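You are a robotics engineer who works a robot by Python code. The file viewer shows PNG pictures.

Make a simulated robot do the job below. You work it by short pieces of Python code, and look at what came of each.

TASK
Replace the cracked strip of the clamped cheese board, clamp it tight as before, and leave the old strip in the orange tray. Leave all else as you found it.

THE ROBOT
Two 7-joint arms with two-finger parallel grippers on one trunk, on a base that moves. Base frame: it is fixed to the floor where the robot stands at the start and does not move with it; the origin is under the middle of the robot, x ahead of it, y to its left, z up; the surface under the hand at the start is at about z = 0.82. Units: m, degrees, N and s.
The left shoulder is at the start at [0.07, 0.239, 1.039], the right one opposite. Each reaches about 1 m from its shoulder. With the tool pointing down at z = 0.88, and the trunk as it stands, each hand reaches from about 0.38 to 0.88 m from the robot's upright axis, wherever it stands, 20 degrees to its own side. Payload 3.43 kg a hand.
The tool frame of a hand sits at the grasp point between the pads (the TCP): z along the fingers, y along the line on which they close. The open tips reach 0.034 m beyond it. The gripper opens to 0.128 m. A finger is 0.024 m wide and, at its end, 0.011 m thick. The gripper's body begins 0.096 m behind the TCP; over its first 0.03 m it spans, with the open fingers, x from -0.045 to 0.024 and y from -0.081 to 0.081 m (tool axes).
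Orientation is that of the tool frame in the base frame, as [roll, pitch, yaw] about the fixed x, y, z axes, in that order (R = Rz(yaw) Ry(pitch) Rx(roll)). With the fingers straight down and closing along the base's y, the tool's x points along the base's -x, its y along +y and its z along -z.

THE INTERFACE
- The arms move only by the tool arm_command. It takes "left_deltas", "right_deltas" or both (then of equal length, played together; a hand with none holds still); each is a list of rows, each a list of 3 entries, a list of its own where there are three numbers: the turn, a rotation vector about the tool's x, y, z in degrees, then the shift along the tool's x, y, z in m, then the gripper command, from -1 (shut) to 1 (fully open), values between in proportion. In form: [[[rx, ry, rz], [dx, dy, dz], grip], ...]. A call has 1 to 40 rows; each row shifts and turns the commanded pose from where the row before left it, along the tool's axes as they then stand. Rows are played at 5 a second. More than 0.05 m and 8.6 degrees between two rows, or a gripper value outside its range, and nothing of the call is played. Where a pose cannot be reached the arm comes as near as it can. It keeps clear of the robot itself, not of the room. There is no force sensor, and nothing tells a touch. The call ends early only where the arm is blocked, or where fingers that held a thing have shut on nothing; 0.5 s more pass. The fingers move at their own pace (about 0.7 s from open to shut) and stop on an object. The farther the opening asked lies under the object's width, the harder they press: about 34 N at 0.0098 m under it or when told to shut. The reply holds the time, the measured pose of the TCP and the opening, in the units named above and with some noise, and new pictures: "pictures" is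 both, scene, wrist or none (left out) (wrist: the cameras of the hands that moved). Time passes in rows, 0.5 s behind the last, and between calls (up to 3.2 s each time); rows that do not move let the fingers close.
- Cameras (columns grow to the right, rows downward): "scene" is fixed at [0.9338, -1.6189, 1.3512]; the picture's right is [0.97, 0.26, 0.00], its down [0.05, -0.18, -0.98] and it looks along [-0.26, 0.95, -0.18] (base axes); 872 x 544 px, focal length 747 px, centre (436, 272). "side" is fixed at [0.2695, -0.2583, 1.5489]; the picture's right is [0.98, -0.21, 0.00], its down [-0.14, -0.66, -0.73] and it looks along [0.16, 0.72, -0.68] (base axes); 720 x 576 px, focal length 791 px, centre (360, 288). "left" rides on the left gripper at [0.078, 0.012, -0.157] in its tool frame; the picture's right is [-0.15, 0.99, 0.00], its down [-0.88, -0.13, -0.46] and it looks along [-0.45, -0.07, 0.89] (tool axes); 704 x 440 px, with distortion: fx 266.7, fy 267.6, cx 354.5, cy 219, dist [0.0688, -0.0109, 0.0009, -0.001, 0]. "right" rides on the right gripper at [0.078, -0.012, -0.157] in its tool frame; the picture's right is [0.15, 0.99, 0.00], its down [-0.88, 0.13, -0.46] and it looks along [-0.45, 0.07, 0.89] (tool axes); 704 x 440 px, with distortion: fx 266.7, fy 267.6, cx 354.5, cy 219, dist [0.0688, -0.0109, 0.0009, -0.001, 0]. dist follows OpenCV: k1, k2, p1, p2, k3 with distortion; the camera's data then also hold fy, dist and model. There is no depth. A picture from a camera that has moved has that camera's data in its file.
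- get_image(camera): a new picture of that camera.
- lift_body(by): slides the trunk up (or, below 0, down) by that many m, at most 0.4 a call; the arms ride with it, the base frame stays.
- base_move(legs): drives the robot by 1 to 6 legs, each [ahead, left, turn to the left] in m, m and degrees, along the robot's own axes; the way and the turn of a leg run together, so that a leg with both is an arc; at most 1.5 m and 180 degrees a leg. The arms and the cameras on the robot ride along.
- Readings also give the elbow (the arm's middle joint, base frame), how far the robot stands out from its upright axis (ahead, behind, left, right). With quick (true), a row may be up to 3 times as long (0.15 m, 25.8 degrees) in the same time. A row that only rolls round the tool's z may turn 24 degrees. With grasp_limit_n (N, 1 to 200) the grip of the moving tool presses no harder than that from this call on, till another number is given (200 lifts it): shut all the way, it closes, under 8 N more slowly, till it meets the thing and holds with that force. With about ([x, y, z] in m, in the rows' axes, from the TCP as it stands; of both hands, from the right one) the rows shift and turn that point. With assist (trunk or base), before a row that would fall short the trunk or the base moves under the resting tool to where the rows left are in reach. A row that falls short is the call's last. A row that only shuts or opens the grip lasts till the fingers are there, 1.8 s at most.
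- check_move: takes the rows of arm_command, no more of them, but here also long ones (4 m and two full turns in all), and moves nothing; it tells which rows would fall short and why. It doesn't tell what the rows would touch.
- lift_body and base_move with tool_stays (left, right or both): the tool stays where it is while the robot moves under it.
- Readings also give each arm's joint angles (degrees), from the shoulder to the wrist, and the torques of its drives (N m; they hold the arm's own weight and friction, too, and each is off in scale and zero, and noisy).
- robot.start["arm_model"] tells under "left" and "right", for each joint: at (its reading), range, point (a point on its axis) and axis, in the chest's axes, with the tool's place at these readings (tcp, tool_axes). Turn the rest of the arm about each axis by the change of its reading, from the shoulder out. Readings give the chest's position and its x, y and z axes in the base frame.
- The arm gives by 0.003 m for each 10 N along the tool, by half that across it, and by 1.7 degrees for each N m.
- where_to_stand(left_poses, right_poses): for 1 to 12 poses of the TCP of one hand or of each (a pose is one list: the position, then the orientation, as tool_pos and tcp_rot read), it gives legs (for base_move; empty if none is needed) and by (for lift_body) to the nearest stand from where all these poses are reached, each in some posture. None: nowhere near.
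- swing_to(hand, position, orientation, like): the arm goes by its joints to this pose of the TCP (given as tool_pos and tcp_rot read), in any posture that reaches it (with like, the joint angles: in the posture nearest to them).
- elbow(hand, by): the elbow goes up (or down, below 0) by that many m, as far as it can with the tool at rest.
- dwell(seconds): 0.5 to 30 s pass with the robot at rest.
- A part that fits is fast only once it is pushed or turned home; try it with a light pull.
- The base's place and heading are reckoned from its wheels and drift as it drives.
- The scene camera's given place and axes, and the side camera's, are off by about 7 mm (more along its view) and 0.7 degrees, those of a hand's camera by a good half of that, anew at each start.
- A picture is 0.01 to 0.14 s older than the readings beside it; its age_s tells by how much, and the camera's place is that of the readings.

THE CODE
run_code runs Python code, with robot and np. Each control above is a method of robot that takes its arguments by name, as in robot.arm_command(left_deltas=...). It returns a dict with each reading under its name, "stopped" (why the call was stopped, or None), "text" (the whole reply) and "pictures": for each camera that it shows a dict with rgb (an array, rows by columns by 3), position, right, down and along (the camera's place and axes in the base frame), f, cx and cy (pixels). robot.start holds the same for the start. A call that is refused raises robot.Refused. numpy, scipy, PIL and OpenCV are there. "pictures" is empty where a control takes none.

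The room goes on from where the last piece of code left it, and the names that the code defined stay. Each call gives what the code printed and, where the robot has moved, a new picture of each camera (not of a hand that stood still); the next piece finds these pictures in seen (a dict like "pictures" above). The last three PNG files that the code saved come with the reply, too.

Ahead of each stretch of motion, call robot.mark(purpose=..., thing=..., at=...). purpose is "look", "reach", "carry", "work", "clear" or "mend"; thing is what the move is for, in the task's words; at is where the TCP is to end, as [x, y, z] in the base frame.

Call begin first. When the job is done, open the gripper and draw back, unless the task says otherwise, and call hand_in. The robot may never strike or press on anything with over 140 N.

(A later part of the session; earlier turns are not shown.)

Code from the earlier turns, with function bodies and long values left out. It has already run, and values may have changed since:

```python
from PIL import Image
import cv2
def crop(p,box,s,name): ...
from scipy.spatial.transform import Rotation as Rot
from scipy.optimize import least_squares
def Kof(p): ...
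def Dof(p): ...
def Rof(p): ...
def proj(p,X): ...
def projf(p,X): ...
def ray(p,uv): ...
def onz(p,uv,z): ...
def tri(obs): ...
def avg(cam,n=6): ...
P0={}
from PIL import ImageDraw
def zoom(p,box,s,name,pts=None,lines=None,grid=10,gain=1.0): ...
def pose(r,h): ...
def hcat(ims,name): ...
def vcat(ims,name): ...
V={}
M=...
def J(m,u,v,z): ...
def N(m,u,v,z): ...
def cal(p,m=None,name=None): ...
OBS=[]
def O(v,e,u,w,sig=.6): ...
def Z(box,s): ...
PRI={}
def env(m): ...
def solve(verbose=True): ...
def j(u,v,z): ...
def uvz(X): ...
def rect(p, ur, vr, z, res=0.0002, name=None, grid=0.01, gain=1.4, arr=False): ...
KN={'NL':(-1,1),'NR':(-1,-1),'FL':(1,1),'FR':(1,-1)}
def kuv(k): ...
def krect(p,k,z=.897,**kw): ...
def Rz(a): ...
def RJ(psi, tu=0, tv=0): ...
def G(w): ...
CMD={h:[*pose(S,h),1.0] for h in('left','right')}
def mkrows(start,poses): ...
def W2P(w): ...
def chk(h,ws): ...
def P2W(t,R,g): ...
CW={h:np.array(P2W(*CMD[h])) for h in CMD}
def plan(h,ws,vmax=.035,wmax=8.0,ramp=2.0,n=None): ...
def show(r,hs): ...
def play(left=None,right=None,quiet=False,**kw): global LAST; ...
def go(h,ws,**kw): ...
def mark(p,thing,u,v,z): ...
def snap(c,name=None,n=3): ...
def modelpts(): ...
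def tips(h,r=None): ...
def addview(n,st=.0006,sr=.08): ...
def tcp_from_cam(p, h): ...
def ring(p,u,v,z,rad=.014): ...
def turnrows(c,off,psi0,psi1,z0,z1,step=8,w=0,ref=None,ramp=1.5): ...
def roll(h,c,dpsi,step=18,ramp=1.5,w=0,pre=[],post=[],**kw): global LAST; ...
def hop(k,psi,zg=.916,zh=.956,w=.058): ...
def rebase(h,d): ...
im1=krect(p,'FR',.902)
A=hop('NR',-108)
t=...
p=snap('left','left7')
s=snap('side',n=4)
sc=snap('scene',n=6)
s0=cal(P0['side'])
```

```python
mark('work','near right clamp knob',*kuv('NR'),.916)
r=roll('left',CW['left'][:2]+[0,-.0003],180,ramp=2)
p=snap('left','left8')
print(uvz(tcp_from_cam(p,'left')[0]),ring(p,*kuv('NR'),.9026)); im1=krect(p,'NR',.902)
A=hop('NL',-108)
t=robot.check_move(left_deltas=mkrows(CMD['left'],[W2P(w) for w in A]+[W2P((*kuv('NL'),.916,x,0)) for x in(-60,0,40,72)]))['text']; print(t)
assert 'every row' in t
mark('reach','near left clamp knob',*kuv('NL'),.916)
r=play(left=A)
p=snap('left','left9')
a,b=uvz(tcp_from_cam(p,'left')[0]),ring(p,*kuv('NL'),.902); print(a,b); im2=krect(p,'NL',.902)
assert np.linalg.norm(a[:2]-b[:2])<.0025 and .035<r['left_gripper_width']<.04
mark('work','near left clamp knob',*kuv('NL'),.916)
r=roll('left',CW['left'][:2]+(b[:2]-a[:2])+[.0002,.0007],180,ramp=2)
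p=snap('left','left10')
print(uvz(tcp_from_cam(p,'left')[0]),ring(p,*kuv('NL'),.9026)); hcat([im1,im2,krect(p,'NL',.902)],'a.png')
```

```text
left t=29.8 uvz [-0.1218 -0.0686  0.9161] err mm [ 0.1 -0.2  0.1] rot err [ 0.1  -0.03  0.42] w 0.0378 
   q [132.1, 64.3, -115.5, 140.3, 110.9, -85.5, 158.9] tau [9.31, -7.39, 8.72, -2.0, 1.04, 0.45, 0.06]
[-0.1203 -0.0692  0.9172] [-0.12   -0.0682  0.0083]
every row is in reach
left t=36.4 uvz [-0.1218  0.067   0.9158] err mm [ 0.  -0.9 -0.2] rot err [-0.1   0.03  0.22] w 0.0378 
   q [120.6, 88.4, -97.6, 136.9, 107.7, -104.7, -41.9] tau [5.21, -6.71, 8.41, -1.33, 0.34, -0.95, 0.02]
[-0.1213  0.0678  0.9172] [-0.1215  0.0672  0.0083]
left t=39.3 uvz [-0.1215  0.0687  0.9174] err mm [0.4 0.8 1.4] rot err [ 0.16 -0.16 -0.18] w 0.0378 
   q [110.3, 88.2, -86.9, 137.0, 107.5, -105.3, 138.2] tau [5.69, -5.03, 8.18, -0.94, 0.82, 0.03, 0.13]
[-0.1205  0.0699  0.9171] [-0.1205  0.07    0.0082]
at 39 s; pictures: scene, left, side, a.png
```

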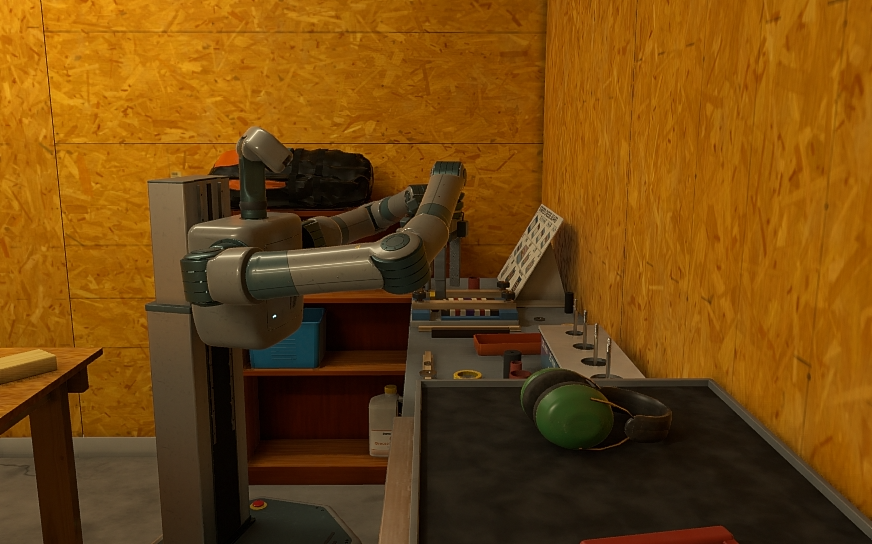

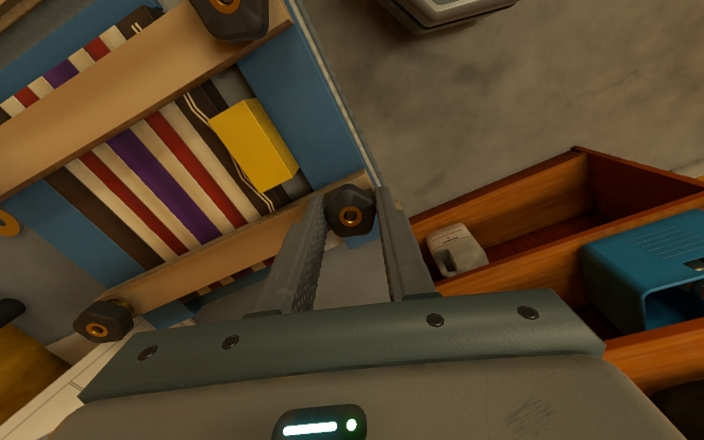

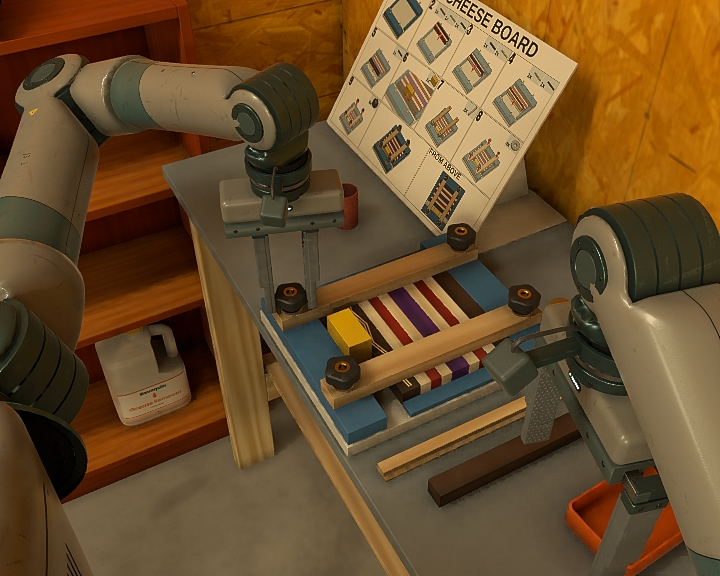

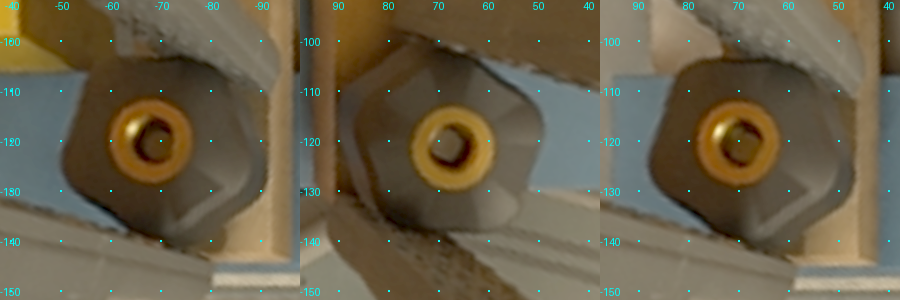

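```python
M['zs']=M['zf']
EDG={}
def E(n,a,b): EDG[n]=compile('((%s),(%s))'%(a,b),'e','eval')
for i in range(1,10): E('s%d'%i,'us%d,-vs,zf'%i,'us%d,vs,zf'%i)
E('s0','us0,-vs,zf','us0,vs,zf')
for n in('uf0','uf1','uf3'): E(n,n+',-vf,zf',n+',vf,zf')
E('uf1b','uf1,-vf,zb','uf1,vf,zb')
for sg in '+-':
    E('nf'+sg,'uf0,%svf,zf'%sg,'uf1,%svf,zf'%sg);E('ff'+sg,'us9,%svf,zf'%sg,'uf3,%svf,zf'%sg)
    E('nfb'+sg,'uf0,%svf,zb'%sg,'uf1,%svf,zb'%sg);E('rb'+sg,'ur0,%svf,zb'%sg,'uf3,%svf,zb'%sg)
    E('se'+sg,'us1,%svs,zf'%sg,'us9,%svs,zf'%sg)
    E('re'+sg,'ur0,%svr,zr'%sg,'ur0,%svf,zr'%sg);E('ri'+sg,'ur0,%svr,zr'%sg,'us9,%svr,zr'%sg)
    for s2 in '+-':
        E('ct'+sg+s2,'uc0,%svk%swc,zc'%(sg,s2),'uc1,%svk%swc,zc'%(sg,s2));E('cb'+sg+s2,'uc0,%svk%swc,zs'%(sg,s2),'uc1,%svk%swc,zs'%(sg,s2))
E('w0','uw0,vw0,zw','uw0,vw1,zw');E('w1','uw1,vw0,zw','uw1,vw1,zw');E('w2','uw0,vw0,zw','uw1,vw0,zw');E('w3','uw0,vw1,zw','uw1,vw1,zw')
M['vr']=.1005
def boxes(m,wedge=True,strip=True):
    B=['uf0,uf1,-vf,vf,zb,zf','us9,uf3,-vf,vf,zb,zf','us1,us9,-vs,vs,zb,zf','uc0,uc1,vk-wc,vk+wc,zs,zc','uc0,uc1,-vk-wc,-vk+wc,zs,zc','ur0,us9,vr,vf,zb,zr','ur0,us9,-vf,-vr,zb,zr']
    if wedge:B+=['uw0,uw1,vw0,vw1,zb,zw']
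    if strip:B+=['us0,us1,-vs,vs,zb,zf']
    B=[eval(b,dict(m)) for b in B]
    for k in KN:
        u,v=kuv(k); B.append((u-.021,u+.021,v-.021,v+.021,.877,.903))
    return np.array(B)
def hit(o,X,B,eps=.0002):
    d=o-X; d=np.where(abs(d)<1e-9,1e-9,d); lo=B[:,0::2]+eps; hi=B[:,1::2]-eps
    a=(lo[None]-X[:,None])/d[:,None]; b=(hi[None]-X[:,None])/d[:,None]
    t0=np.minimum(a,b).max(-1); t1=np.maximum(a,b).min(-1)
    return ((t1>np.maximum(t0,0))&(t0<1)).any(1)
def Jv(m,Q): return J(m,Q[:,0],Q[:,1],Q[:,2]).T
def gmask(p):
    m=np.ones(p['rgb'].shape[:2],np.uint8); h=p['cam']
    if h in CMD:
        q=cal(V[h+'T']); w=p.get('w',.128)/2
        for sg in(-1,1):
            for za,zb_,th in((.035,0,.013),(0.002,-.1,.02)):
                X=np.array([[x,sg*y,z] for x in(-.013,.013) for y in(w-.001,w+th) for z in(za,zb_)])
                cv2.fillConvexPoly(m,cv2.convexHull(projf(q,X).astype(np.int32)),0)
        poly=[(35,440),(75,395),(132,325),(555,283),(610,345),(690,440)] if h=='left' else [(0,440),(0,375),(45,310),(110,252),(580,305),(640,365),(690,440)]
        cv2.fillPoly(m,[np.array(poly,np.int32)],0)
    m[:2]=0;m[-2:]=0;m[:,:2]=0;m[:,-2:]=0
    return cv2.erode(m,np.ones((7,7)))
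from scipy.ndimage import map_coordinates,gaussian_filter1d
def search(q,segs,B,rng=2.5,step=.004,mask=None,thr=5):
    mask=gmask(q) if mask is None else mask; img=q['rgb'].astype(float); o=uvz(q['position']); out=[]
    for ei,(a,b) in segs:
        a=np.array(a);b=np.array(b); L=np.linalg.norm(b-a); n=max(2,int((L-.005)/step)+1); f=np.linspace(.0025/L,1-.0025/L,n); Q=a+f[:,None]*(b-a); dl=(b-a)/L*.0015
        ok=~(hit(o,Q+dl*1.5,B)|hit(o,Q-dl*1.5,B))
        uv=projf(q,Jv(M,Q)); tg=projf(q,Jv(M,Q+dl))-uv
        ok&=(uv[:,0]>0)&(uv[:,1]>0)&(uv[:,0]<mask.shape[1]-1)&(uv[:,1]<mask.shape[0]-1)
        for i in np.where(ok)[0]:
            if not mask[int(uv[i,1]),int(uv[i,0])]: continue
            t=tg[i]/np.linalg.norm(tg[i]); nn=np.array([-t[1],t[0]]); ss=np.arange(-rng-2,rng+2.01,.25)
            P=uv[i]+ss[:,None,None]*nn+np.linspace(-1,1,5)[None,:,None]*tg[i]
            pr=np.stack([map_coordinates(img[...,c],[P[...,1],P[...,0]],order=1).mean(1) for c in range(3)],-1)
            g=np.linalg.norm(gaussian_filter1d(pr,2,axis=0,order=1),axis=1)*4
            k=8+np.argmax(g[8:-8])
            if k<=8 or k>=len(g)-9 or g[k]<thr: continue
            dk=.5*(g[k-1]-g[k+1])/(g[k-1]-2*g[k]+g[k+1]); d=ss[k]+dk*.25
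            out.append((ei,f[i],*(uv[i]+d*nn),*nn,d))
    return np.array(out).reshape(-1,7)
EN=list(EDG)
def ends(m): e=dict(m); return np.array([eval(EDG[n],e) for n in EN])
def locate(p,skip=(),B=None,verbose=True):
    # refine the pose of a calibrated picture against the jig
    B=boxes(M) if B is None else B; En=ends(M); segs=[(i,En[i]) for i,n in enumerate(EN) if n not in skip]; R0=Rof(p); x=np.zeros(6)
    def mk(x):
        q=dict(p); q['position']=p['position']+x[:3]@R0*1e-3; q['right'],q['down'],q['along']=Rot.from_rotvec(x[3:],degrees=True).as_matrix()@R0; return q
    for rng in(3.5,2,1.25):
        D=search(mk(x),segs,B,rng); ei=D[:,0].astype(int); X=Jv(M,En[ei,0]+D[:,1:2]*(En[ei,1]-En[ei,0]))
        f=lambda x:np.r_[((projf(mk(x),X)-D[:,2:4])*D[:,4:6]).sum(1)/.4,np.tile(np.r_[x[:3]/1.5,x[3:]/.2],9)/3]
        sol=least_squares(f,x,loss='cauchy'); x=sol.x
    if verbose: print('locate n',len(D),'med',np.median(abs(sol.fun[:len(D)])).round(2)*.4,x.round(2))
    q=mk(x); q['dx']=x; return q
LV=['left%d'%i for i in range(11)]+['right0']
for n in LV:
    addview(n,.0009,.13); x=locate(cal(V[n]))['dx']
    for k,val in zip('xyzabc',np.r_[x[:3]*1e-3,x[3:]]): M[n+'_'+k]=val
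def solve2(views,its=2):
    keys=list(M)
    for it in range(its):
        En=ends(M); B=boxes(M); DD={n:search(cal(V[n],M,n),list(enumerate(En)),B,1.5) for n in views}
        def res(x):
            m=dict(zip(keys,x)); e=env(m); C={v:cal(V[v],m,v) for v in set([o[0] for o in OBS]+views)}; En=ends(m); out=[]
            for v in C:
                oo=[o for o in OBS if o[0]==v]
                if oo: out.append(((projf(C[v],np.array([eval(o[1],e) for o in oo]))-np.array([o[2] for o in oo]))/np.array([o[3] for o in oo])[:,None]).ravel())
            out=[np.sign(r)*np.sqrt(8*(np.sqrt(1+r*r/4)-1)) for r in out]
            for n,D in DD.items():
                ei=D[:,0].astype(int); X=Jv(m,En[ei,0]+D[:,1:2]*(En[ei,1]-En[ei,0])); r=((projf(C[n],X)-D[:,2:4])*D[:,4:6]).sum(1)/.35
                out.append(np.sign(r)*np.sqrt(np.log1p(r*r))*.5)
            return np.concatenate(out+[[(m[k]-a)/b for k,(a,b) in PRI.items()]])
        sol=least_squares(res,[M[k] for k in keys],x_scale='jac',max_nfev=15); M.update(zip(keys,sol.x))
    sd=np.sqrt(np.diag(np.linalg.pinv(sol.jac.T@sol.jac)))
    print(', '.join('%s %.4f(%.4f)'%(k,M[k],d) for k,d in zip(keys,sd) if not any(k.startswith(v+'_') for v in views)))
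Mold=dict(M)
solve2(LV)
```

```text
locate n 665 med 0.164 [-0.38 -0.09 -0.34 -0.07  0.01  0.06]
locate n 513 med 0.24 [-0.26 -0.72  0.7   0.04 -0.01  0.02]
locate n 410 med 0.18000000000000002 [-0.68  0.23  0.33  0.03 -0.02  0.07]
locate n 708 med 0.244 [-2.27 -1.55 -0.41  0.07 -0.19  0.08]
locate n 341 med 0.2 [-0.45 -0.5   1.78 -0.58 -0.48  0.11]
locate n 667 med 0.268 [-2.34  0.34 -1.46 -0.04 -0.28  0.07]
locate n 682 med 0.328 [-0.55 -1.46  0.28 -0.11 -0.4  -0.06]
locate n 392 med 0.168 [-0.39 -0.14  0.44 -0.16 -0.19  0.14]
locate n 383 med 0.188 [ 1.75 -1.79  1.18  0.32  0.1   0.19]
locate n 671 med 0.27599999999999997 [-0.9  -0.87  1.13  0.1  -0.14  0.14]
locate n 679 med 0.20800000000000002 [ 0.14 -2.79 -1.7   0.11 -0.11  0.12]
locate n 500 med 0.248 [ 4.24 -2.82 -1.55  0.55  0.46 -0.08]
x0 0.4789(0.0003), y0 0.4050(0.0003), th 15.2772(0.0715), zt 0.8190(0.0007), zb 0.8366(0.0005), zf 0.8581(0.0005), zs 0.8587(0.0005), zc 0.8762(0.0005), zk 0.9021(0.0005), zr 0.8439(0.0005), zw 0.8822(0.0005), uf0 -0.1423(0.0003), uf1 -0.0940(0.0003), uf3 0.1421(0.0003), uk 0.1219(0.0003), uc0 -0.1415(0.0003), uc1 0.1413(0.0004), vf 0.1195(0.0002), vs 0.0997(0.0001), vk 0.0678(0.0001), wc 0.0159(0.0000), uw0 -0.0932(0.0003), uw1 -0.0636(0.0002), vw0 -0.0288(0.0001), vw1 0.0288(0.0001), ur0 -0.0636(0.0003), nx 0.5448(0.0005), ny 0.2033(0.0005), nth 14.7938(0.2354), nl 0.1001(0.0003), nw 0.0119(0.0002), nh 0.0201(0.0006), wx 0.6947(0.0007), wy 0.4170(0.0007), wz 0.8228(0.0009), fw 0.0119(0.0001), us0 -0.0630(0.0002), us1 -0.0390(0.0002), us2 -0.0253(0.0002), us3 -0.0108(0.0002), us4 0.0028(0.0002), us5 0.0273(0.0002), us6 0.0410(0.0002), us7 0.0554(0.0002), us8 0.0692(0.0002), us9 0.0936(0.0003), side_x 0.0017(0.0022), side_y -0.0001(0.0022), side_z 0.0031(0.0016), side_a -0.1131(0.1332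), side_b -0.3463(0.1300), side_c -0.5508(0.0999), left_x 0.0035(0.0002), left_y -0.0059(0.0002), left_z -0.0028(0.0004), left_a -0.0364(0.0464), left_b 0.2024(0.0513), left_c 0.0871(0.0692), right_x 0.0022(0.0005), right_y 0.0021(0.0005), right_z 0.0005(0.0005), right_a 0.2779(0.1429), right_b 0.3385(0.1320), right_c 0.1516(0.0982), scene_x 0.0010(0.0063), scene_y 0.0020(0.0063), scene_z 0.0019(0.0053), scene_a 0.5774(0.1807), scene_b -0.2785(0.1781), scene_c -0.2201(0.1970), vr 0.1009(0.0001)
at 39 s; pictures: none, as the robot has not moved
```

```python
CW['left'][:3]=uvz(CMD['left'][0])
w0=CW['left'].copy(); o=w0.copy(); o[4]=.056
UW=(M['uw0']+M['uw1'])/2
CW['left'][4]=.056
a=plan('left',[(w0[0],w0[1],.944,73,.056),(-.105,.04,.952,82,.053),(UW,0,.94,90,.05),(UW,0,.8975,90,.05)],vmax=.016)
CW['left'][4]=w0[4]
b=a[-1].copy(); b[4]=0
A=np.vstack([o,a,b]); print(A[:,:5])
t=robot.check_move(left_deltas=mkrows(CMD['left'],[W2P(w) for w in A]+[W2P((UW,0,.94,90,0)),W2P((.118,0,.94,90,0)),W2P((.118,0,.918,90,0))]))['text']; print(t)
if 'every row' in t:
    mark('reach','yellow wedge',UW,0,.8975)
    r=play(left=A)
    p=locate(snap('left','left11')); print(uvz(tcp_from_cam(p,'left')[0]))
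```

```text
[[-0.1226  0.0677  0.916  72.      0.056 ]
 [-0.1226  0.0677  0.92   72.014   0.056 ]
 [-0.1226  0.0677  0.9318 72.2343  0.056 ]
 [-0.1217  0.0663  0.9461 73.7245  0.0558]
 [-0.1136  0.0535  0.9505 78.0985  0.0544]
 [-0.1051  0.0402  0.952  81.9456  0.053 ]
 [-0.0965  0.027   0.9509 84.8938  0.0519]
 [-0.0878  0.014   0.9482 87.4436  0.051 ]
 [-0.0795  0.0017  0.9429 89.7026  0.0501]
 [-0.0784  0.      0.9292 90.      0.05  ]
 [-0.0784  0.      0.9133 90.      0.05  ]
 [-0.0784  0.      0.9015 90.      0.05  ]
 [-0.0784  0.      0.8975 90.      0.05  ]
 [-0.0784  0.      0.8975 90.      0.    ]]
every row is in reach
left t=43.1 uvz [-0.077   0.0007  0.8987] err mm [1.4 0.7 1.2] rot err [ 0.2   0.1  -0.08] w 0.0289 
   q [104.3, 76.2, -87.4, 133.5, 103.7, -99.7, 163.7] tau [8.54, -2.81, 9.58, -1.72, 0.03, -0.11, 0.06]
locate n 635 med 0.15200000000000002 [ 0.17  0.09 -0.96 -0.15  0.07  0.04]
[-0.0783  0.0001  0.8995]
at 43 s; pictures: scene, left, side
```

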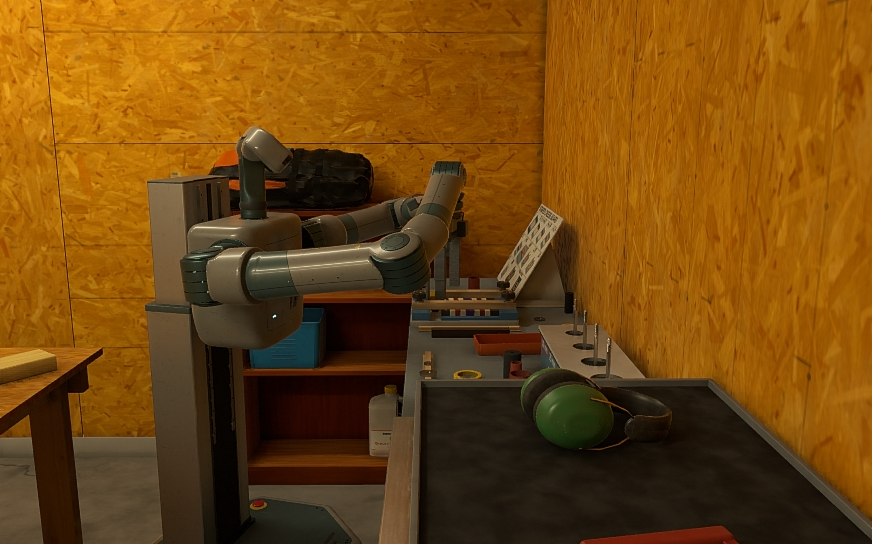

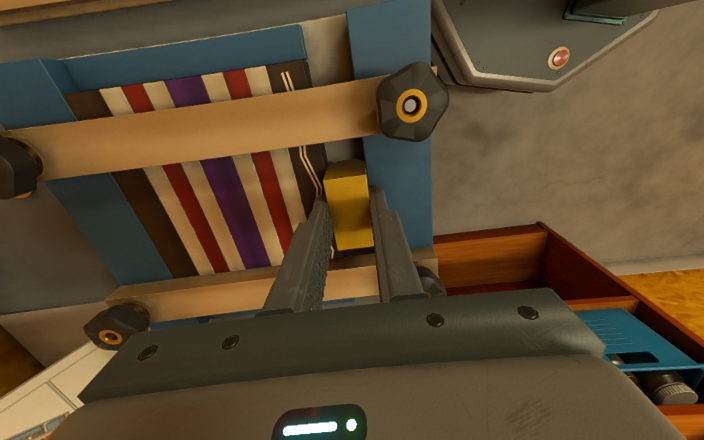

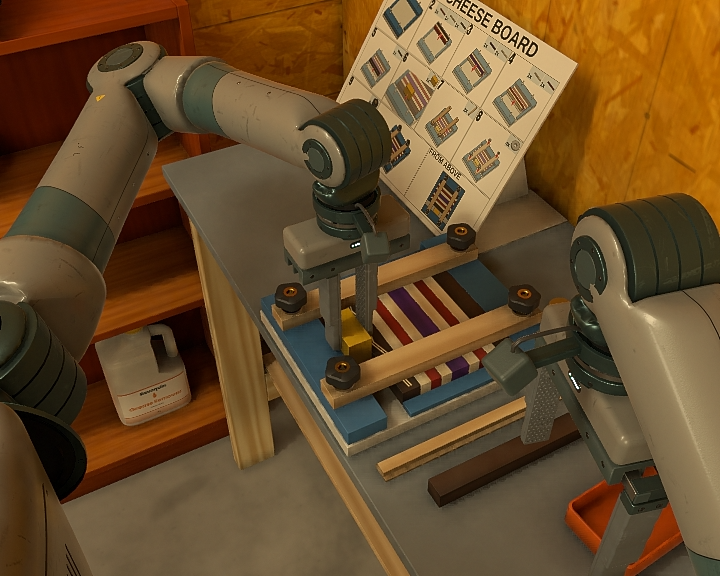

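```python
PW0=p; WHOME=uvz(tcp_from_cam(p,'left')[0]); SW0=snap('side',n=4)
mark('work','yellow wedge',UW,0,.9105)
r=go('left',[(UW,0,.9105,90,0)],vmax=.004,ramp=1)
WS=('w0','w1','w2','w3')
p=locate(snap('left','left12'),skip=WS); print(uvz(tcp_from_cam(p,'left')[0])); s=snap('side')
vcat([hcat([zoom(PW0,(290,130,410,270),4,None,gain=1.5),zoom(p,(290,130,410,270),4,None,gain=1.5)],None),hcat([zoom(SW0,(300,280,420,400),4,None,gain=1.5),zoom(s,(300,280,420,400),4,None,gain=1.5)],None)],'a.png')
```

```text
left t=44.5 uvz [-0.0799  0.0013  0.911 ] err mm [-1.5  1.3  0.5] rot err [ 0.2   0.2  -0.08] w 0.0289 
   q [107.9, 75.8, -89.1, 132.9, 105.6, -100.4, 163.7] tau [9.17, -4.41, 9.73, -1.68, -0.14, -0.01, 0.13]
locate n 651 med 0.144 [ 0.82 -0.31 -0.52 -0.14  0.08  0.12]
[-0.0786  0.0006  0.9117]
at 45 s; pictures: scene, left, side, a.png
```

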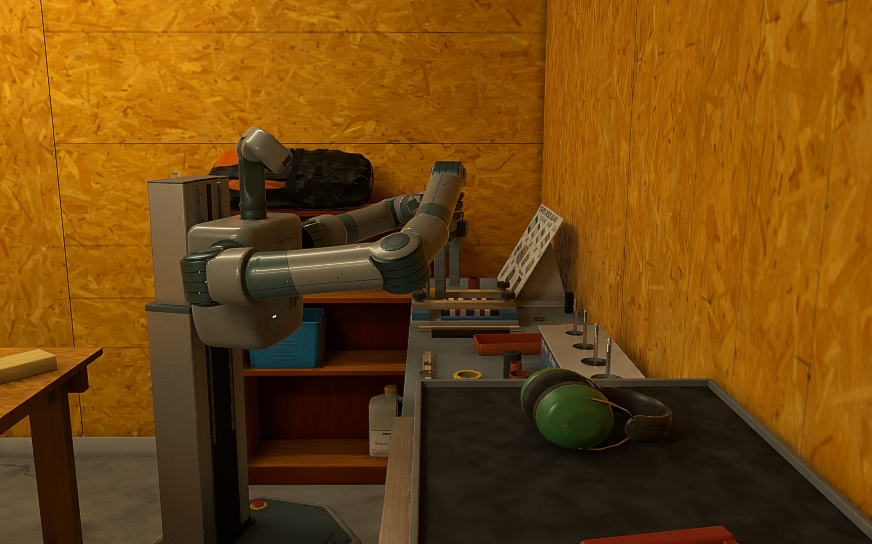

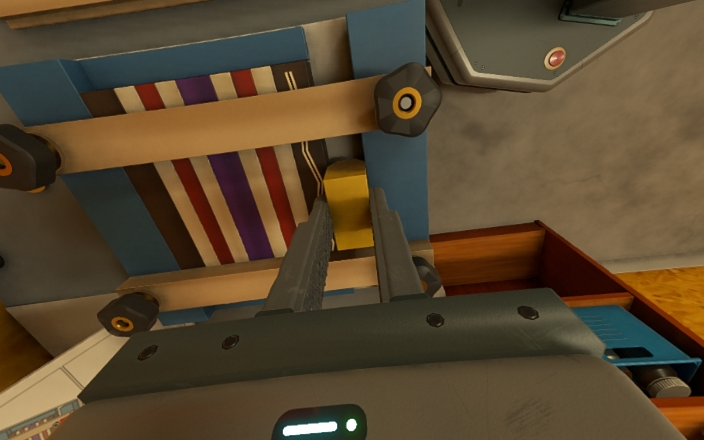

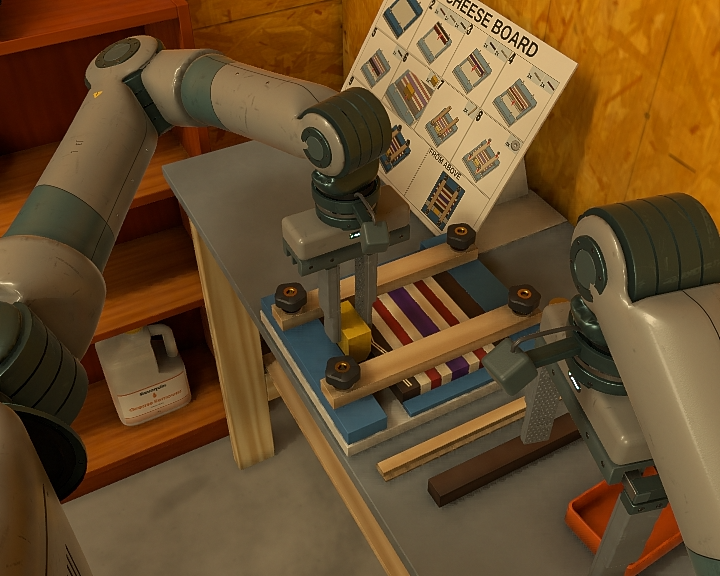

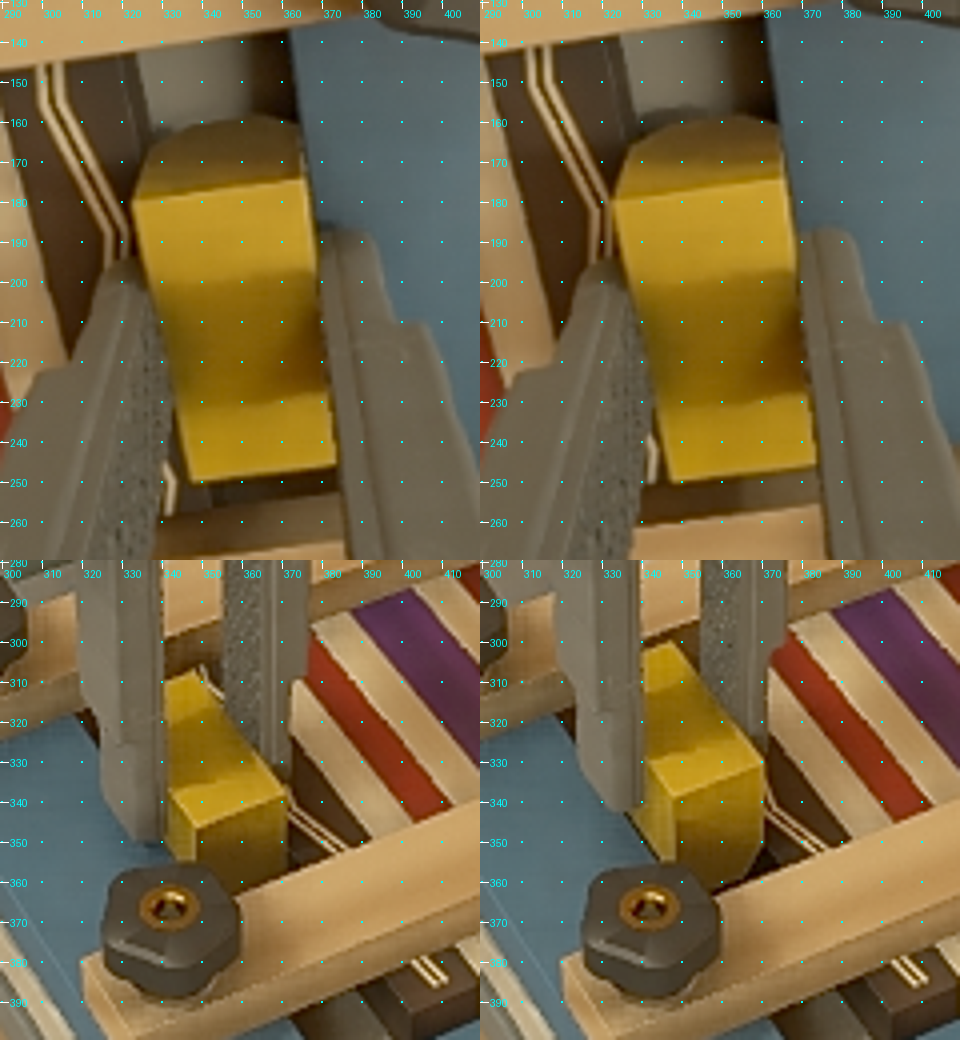

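```python
mark('carry','yellow wedge',.118,0,.919)
r=go('left',[(UW,0,.932,90,0),(-.05,0,.944,90,0),(.04,0,.944,90,0)],vmax=.02)
s=snap('side',n=5); sc=snap('scene',n=8); p=locate(snap('left','left13'),skip=WS,B=boxes(M,wedge=False)); tw=uvz(tcp_from_cam(p,'left')[0]); print(tw)
def rectv(p,ur,zr,v,res=.0002,grid=.01,gain=1.4):
    us=np.arange(ur[0],ur[1],res); zs=np.arange(zr[1],zr[0],-res); Zz,U=np.meshgrid(zs,us,indexing='ij'); X=np.moveaxis(J(M,U,np.full_like(U,v),Zz),0,-1)
    m=projf(p,X).astype(np.float32); a=cv2.remap(p['rgb'],m[...,0],m[...,1],cv2.INTER_CUBIC); im=Image.fromarray((255*(a/255.)**(1/gain)).astype(np.uint8)); d=ImageDraw.Draw(im)
    for u in np.arange(np.ceil(ur[0]/grid),ur[1]/grid)*grid:
        x=(u-ur[0])/res; d.text((x-6,0),'%d'%round(u*1e3),fill=(0,255,255))
        for z in np.arange(np.ceil(zr[0]/grid),zr[1]/grid)*grid:
            y=(zr[1]-z)/res; d.rectangle([x-.5,y-.5,x+.5,y+.5],fill=(0,255,255)); d.text((0,y-5),'%d'%round(z*1e3),fill=(0,255,255))
    return im
hcat([rectv(q,(0,.08),(.86,.95),tw[1]-.029) for q in(s,sc,p)],'a.png')
```

```text
left t=47.1 uvz [0.0401 0.0011 0.9433] err mm [ 0.1  1.1 -0.7] rot err [ 0.1   0.1  -0.08] w 0.0289 
   q [107.6, 66.8, -89.4, 110.2, 102.2, -103.3, 150.0] tau [12.42, -4.26, 11.57, -1.54, 0.07, -0.18, 0.04]
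locate n 620 med 0.11599999999999999 [ 0.38 -1.56 -0.73 -0.21 -0.03  0.09]
[0.0402 0.0003 0.9446]
at 47 s; pictures: scene, left, side, a.png
```

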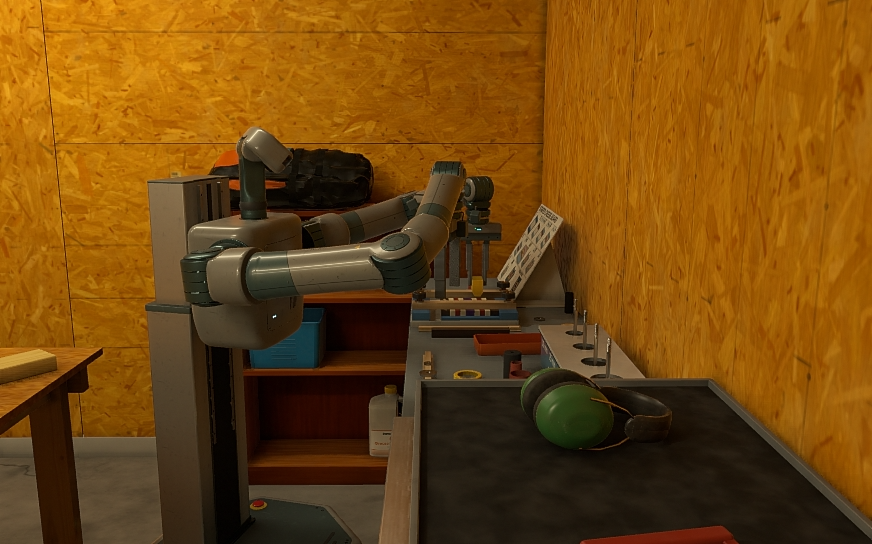

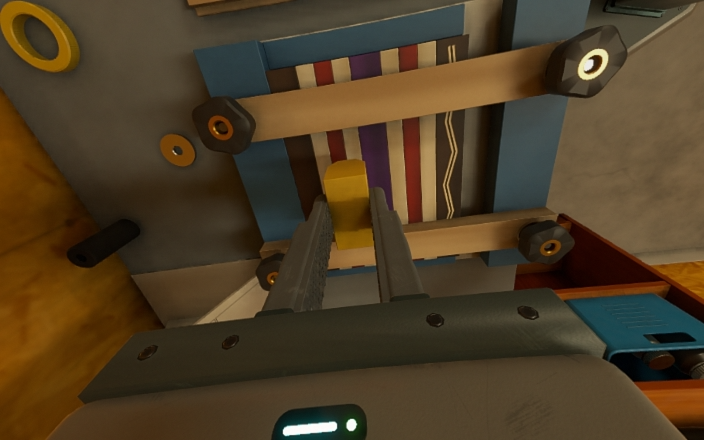

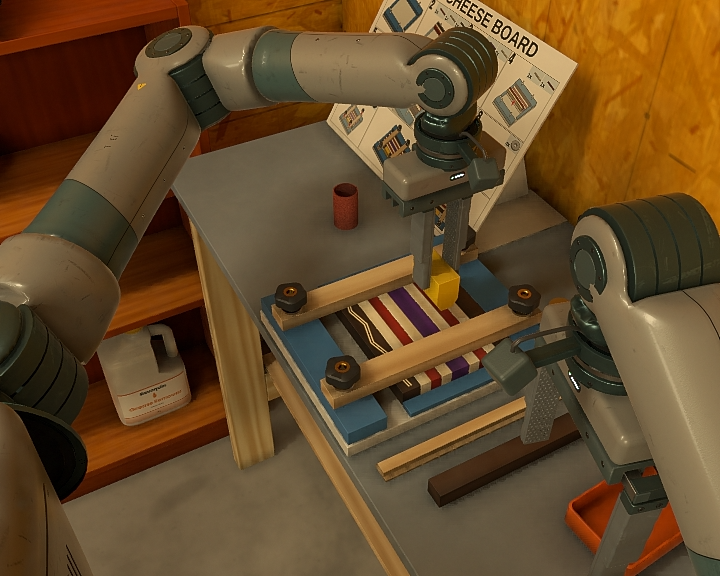

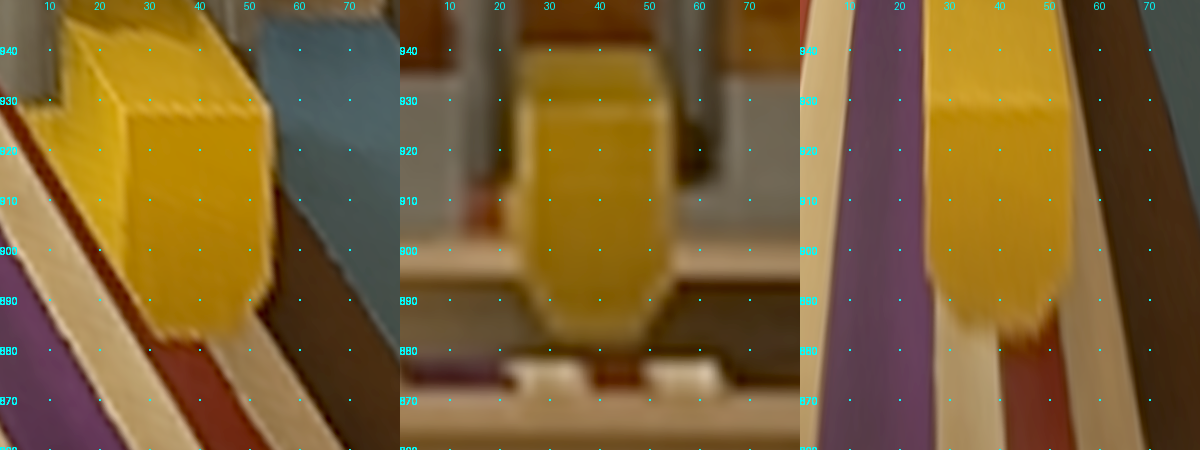

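```python
mark('carry','yellow wedge',.118,0,.919)
r=go('left',[(.105,0,.940,90,0),(.118,0,.928,90,0),(.118,0,.919,90,0)],vmax=.02)
BN=boxes(M,wedge=False)
p=locate(snap('left','left14'),skip=WS,B=BN); WPARK=uvz(tcp_from_cam(p,'left')[0]); print(WPARK)
s=snap('side',n=4)
hcat([rectv(q,(.078,.158),(.84,.93),-.029) for q in(s,p)],'a.png')
```

```text
left t=48.9 uvz [ 0.1166 -0.0003  0.9195] err mm [-1.4 -0.3  0.5] rot err [ 0.2  -0.   -0.08] w 0.0289 
   q [103.0, 61.0, -89.7, 95.9, 97.1, -100.8, 140.8] tau [12.86, -3.45, 10.35, -0.75, 0.11, 0.01, 0.02]
locate n 694 med 0.148 [ 0.78 -0.54 -1.11 -0.15  0.02 -0.04]
[ 0.1171 -0.001   0.9213]
at 49 s; pictures: scene, left, side, a.png
```

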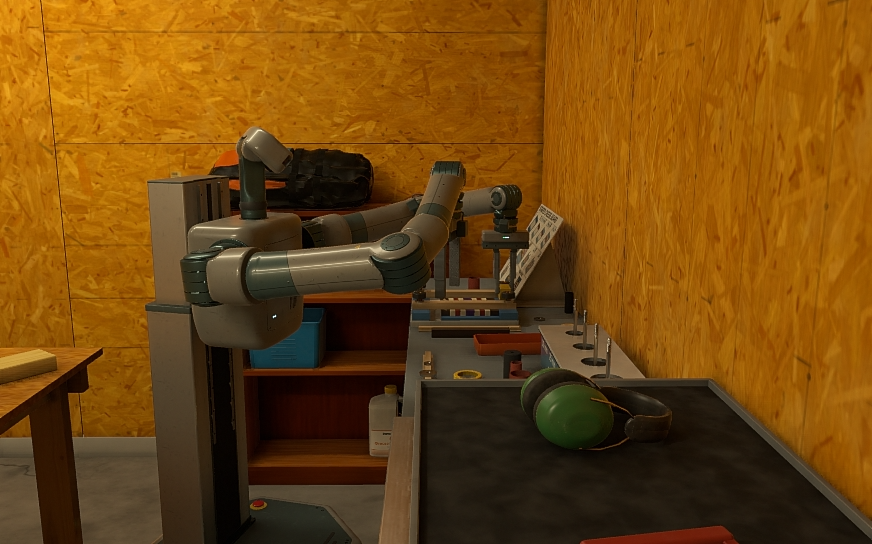

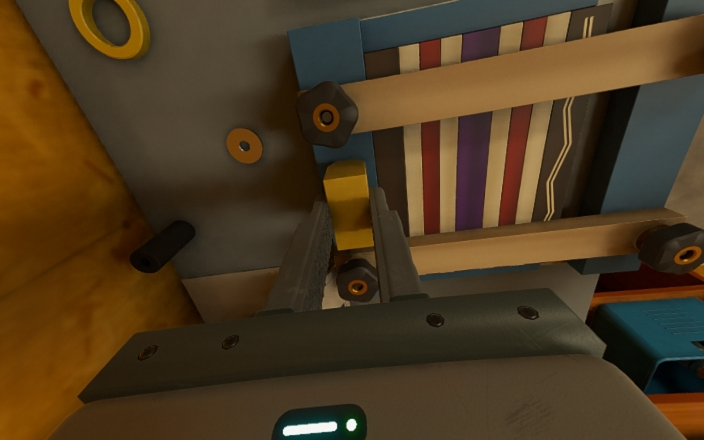

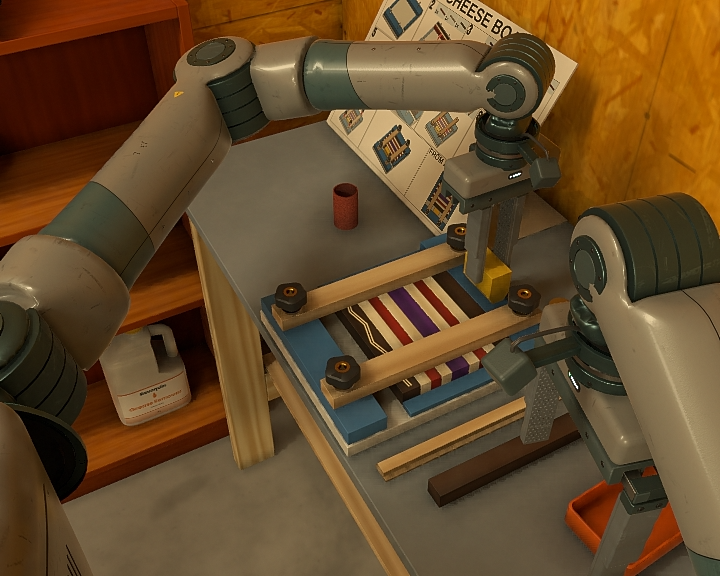

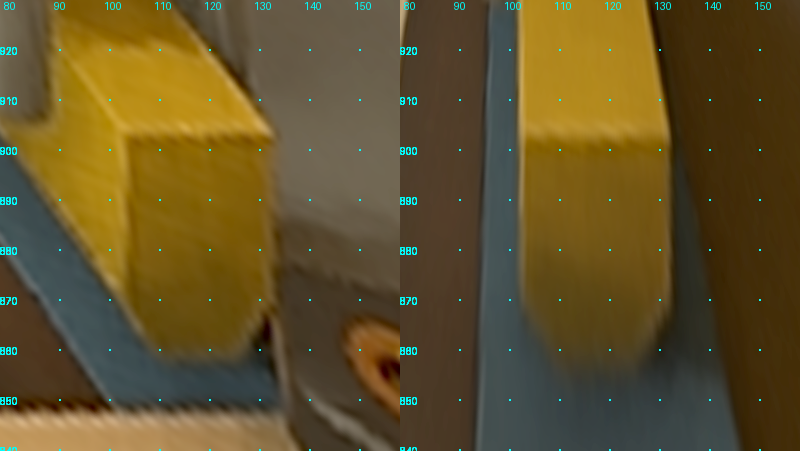

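```python
mark('clear','yellow wedge',.118,0,.95)
r=play(left=[(.118,0,.918,90,0,0,0),(.118,0,.918,90,.05,0,0)],quiet=True)
mark('reach','cracked strip',-.053,0,.892)
a=plan('left',[(.118,0,.944,90,.05),(.085,0,.954,90,.048),(-.03,0,.935,90,.01),(-.053,0,.908,90,0),(-.053,0,.896,90,0)],vmax=.025)
a=np.vstack([a[:-1],[(-.053,0,z,90,0,0,0) for z in(.895,.891,.8885)]]); print(a[:,:5])
r=play(left=a)
def boxes2(extra=()): return np.vstack([boxes(M,wedge=False,strip=False),[(.102,.133,-.031,.029,.858,.904)]]+[[e] for e in extra])
p=locate(snap('left','left15'),skip=WS,B=boxes2([(-.063,-.039,-.1,.1,.838,.858)])); print(uvz(tcp_from_cam(p,'left')[0]))
s=snap('side',n=4)
zoom(s,(300,240,540,440),4,'a.png',gain=1.4,grid=0)
rect(p,(-.11,.0),(-.13,.13),M['zf'],.0002,'b.png',gain=1.7)
```

```text
[[ 0.118   0.      0.9238 90.      0.05  ]
 [ 0.118   0.      0.9411 90.      0.05  ]
 [ 0.1009  0.      0.9521 90.      0.0491]
 [ 0.078   0.      0.9539 90.      0.0472]
 [ 0.0549  0.      0.9527 90.      0.0422]
 [ 0.032   0.      0.9501 90.      0.0349]
 [ 0.0092  0.      0.9462 90.      0.0262]
 [-0.0132  0.      0.9407 90.      0.0169]
 [-0.0346  0.      0.9324 90.      0.0081]
 [-0.0502  0.      0.9155 90.      0.0013]
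 [-0.053   0.      0.9    90.      0.    ]
 [-0.053   0.      0.895  90.      0.    ]
 [-0.053   0.      0.891  90.      0.    ]
 [-0.053   0.      0.8885 90.      0.    ]]
left t=53.0 uvz [-0.0538 -0.0002  0.8936] err mm [-0.8 -0.2  5.1] rot err [-0.    0.    0.32] w 0.0001 
   q [104.7, 74.8, -90.1, 129.3, 101.8, -98.3, 160.8] tau [6.13, -2.82, 6.21, 0.28, -0.2, 0.2, 0.03]
locate n 619 med 0.16000000000000003 [ 1.38 -0.88  0.17 -0.15  0.02 -0.02]
[-0.0531 -0.0004  0.8946]
at 53 s; pictures: scene, left, side, a.png, b.png
```

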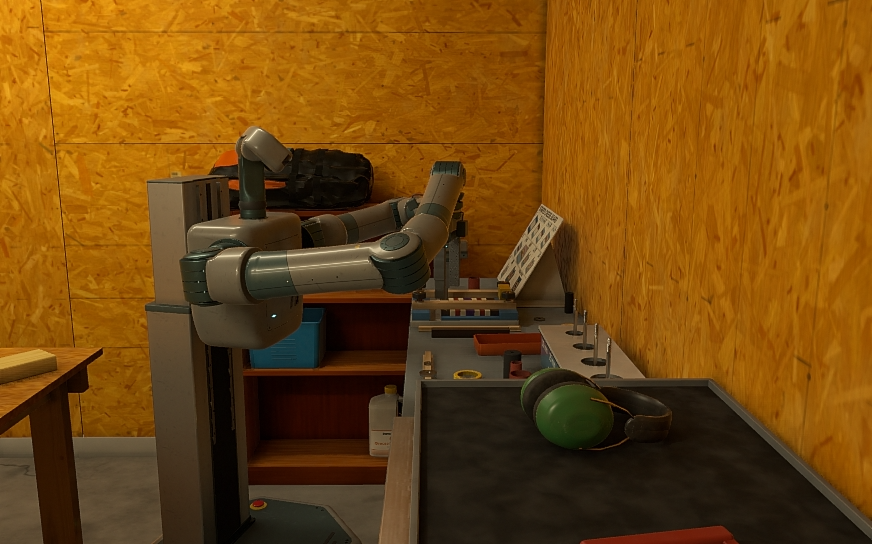

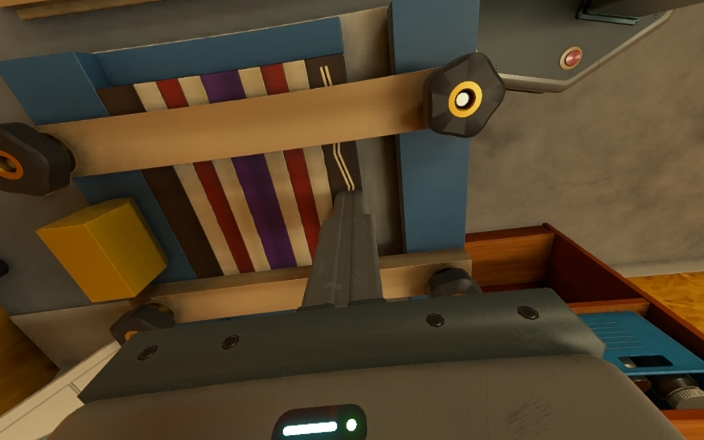

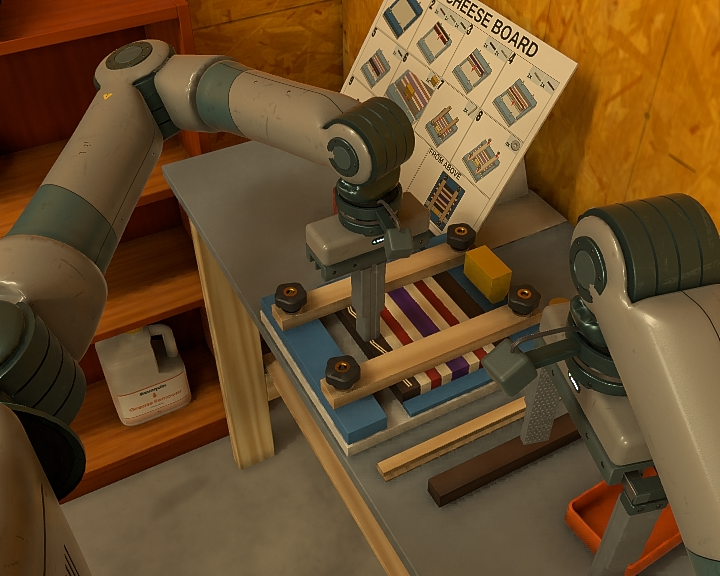

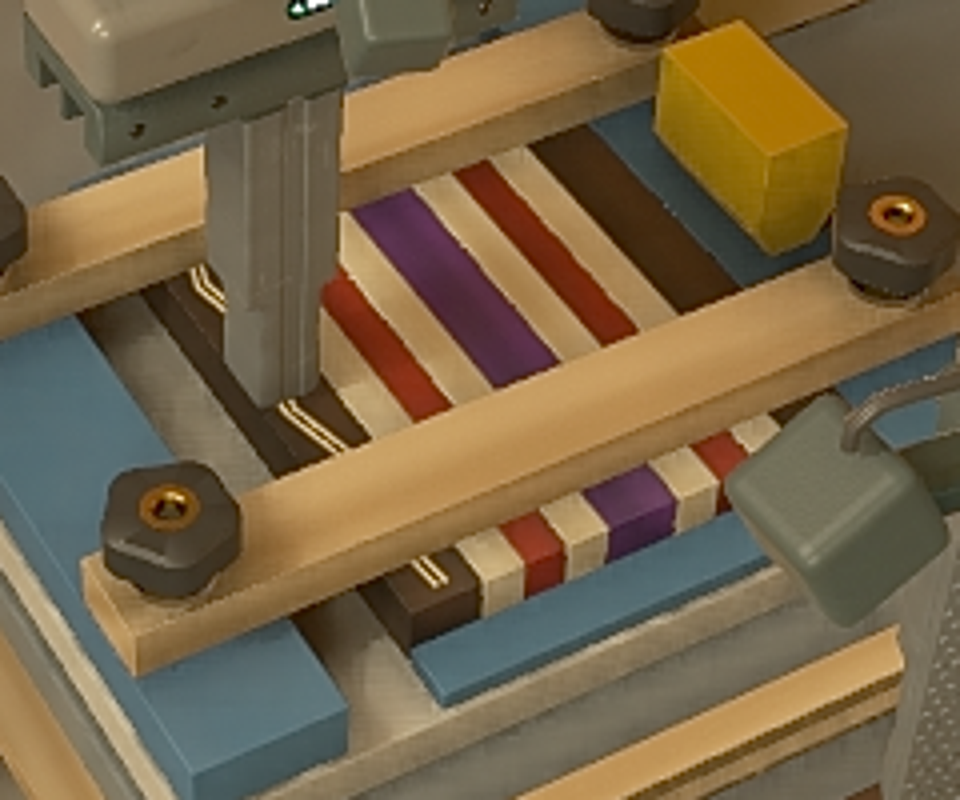

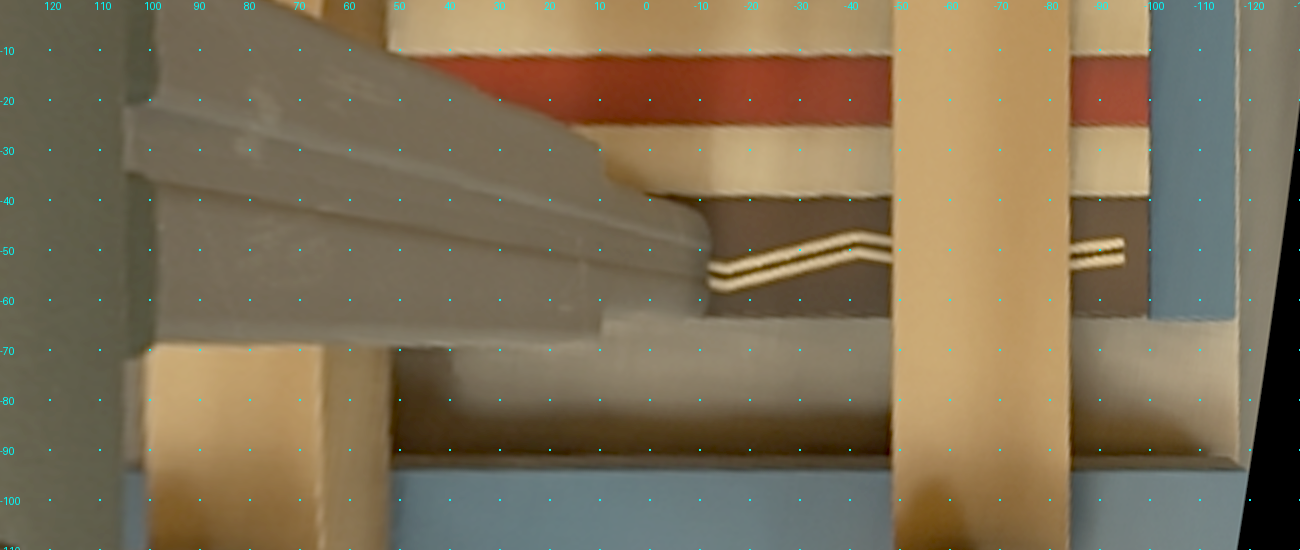

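```python
mark('work','cracked strip',-.0815,0,.894)
r=go('left',[(-.064,0,.889,90,0)],vmax=.005,ramp=1)
SK=WS+('s0',)
p=locate(snap('left','left16'),skip=SK,B=boxes2([(-.075,-.045,-.1,.1,.838,.858)])); print(uvz(tcp_from_cam(p,'left')[0]))
s=snap('side',n=4)
zoom(s,(300,280,480,440),5,'a.png',gain=1.4,grid=0)
rect(p,(-.11,.0),(-.13,.13),M['zf'],.0002,'b.png',gain=1.7)
```

```text
left t=54.2 uvz [-0.0615  0.0004  0.8938] err mm [2.5 0.4 4.8] rot err [ 0.   -0.4   0.22] w 0.0001 
   q [104.8, 75.5, -89.7, 131.3, 102.0, -98.3, 162.1] tau [6.05, -3.48, 5.12, 0.8, 1.12, -0.17, 0.15]
locate n 592 med 0.144 [ 0.06 -0.94 -0.71 -0.15  0.11  0.07]
[-0.0623 -0.0004  0.8947]
at 54 s; pictures: scene, left, side, a.png, b.png
```

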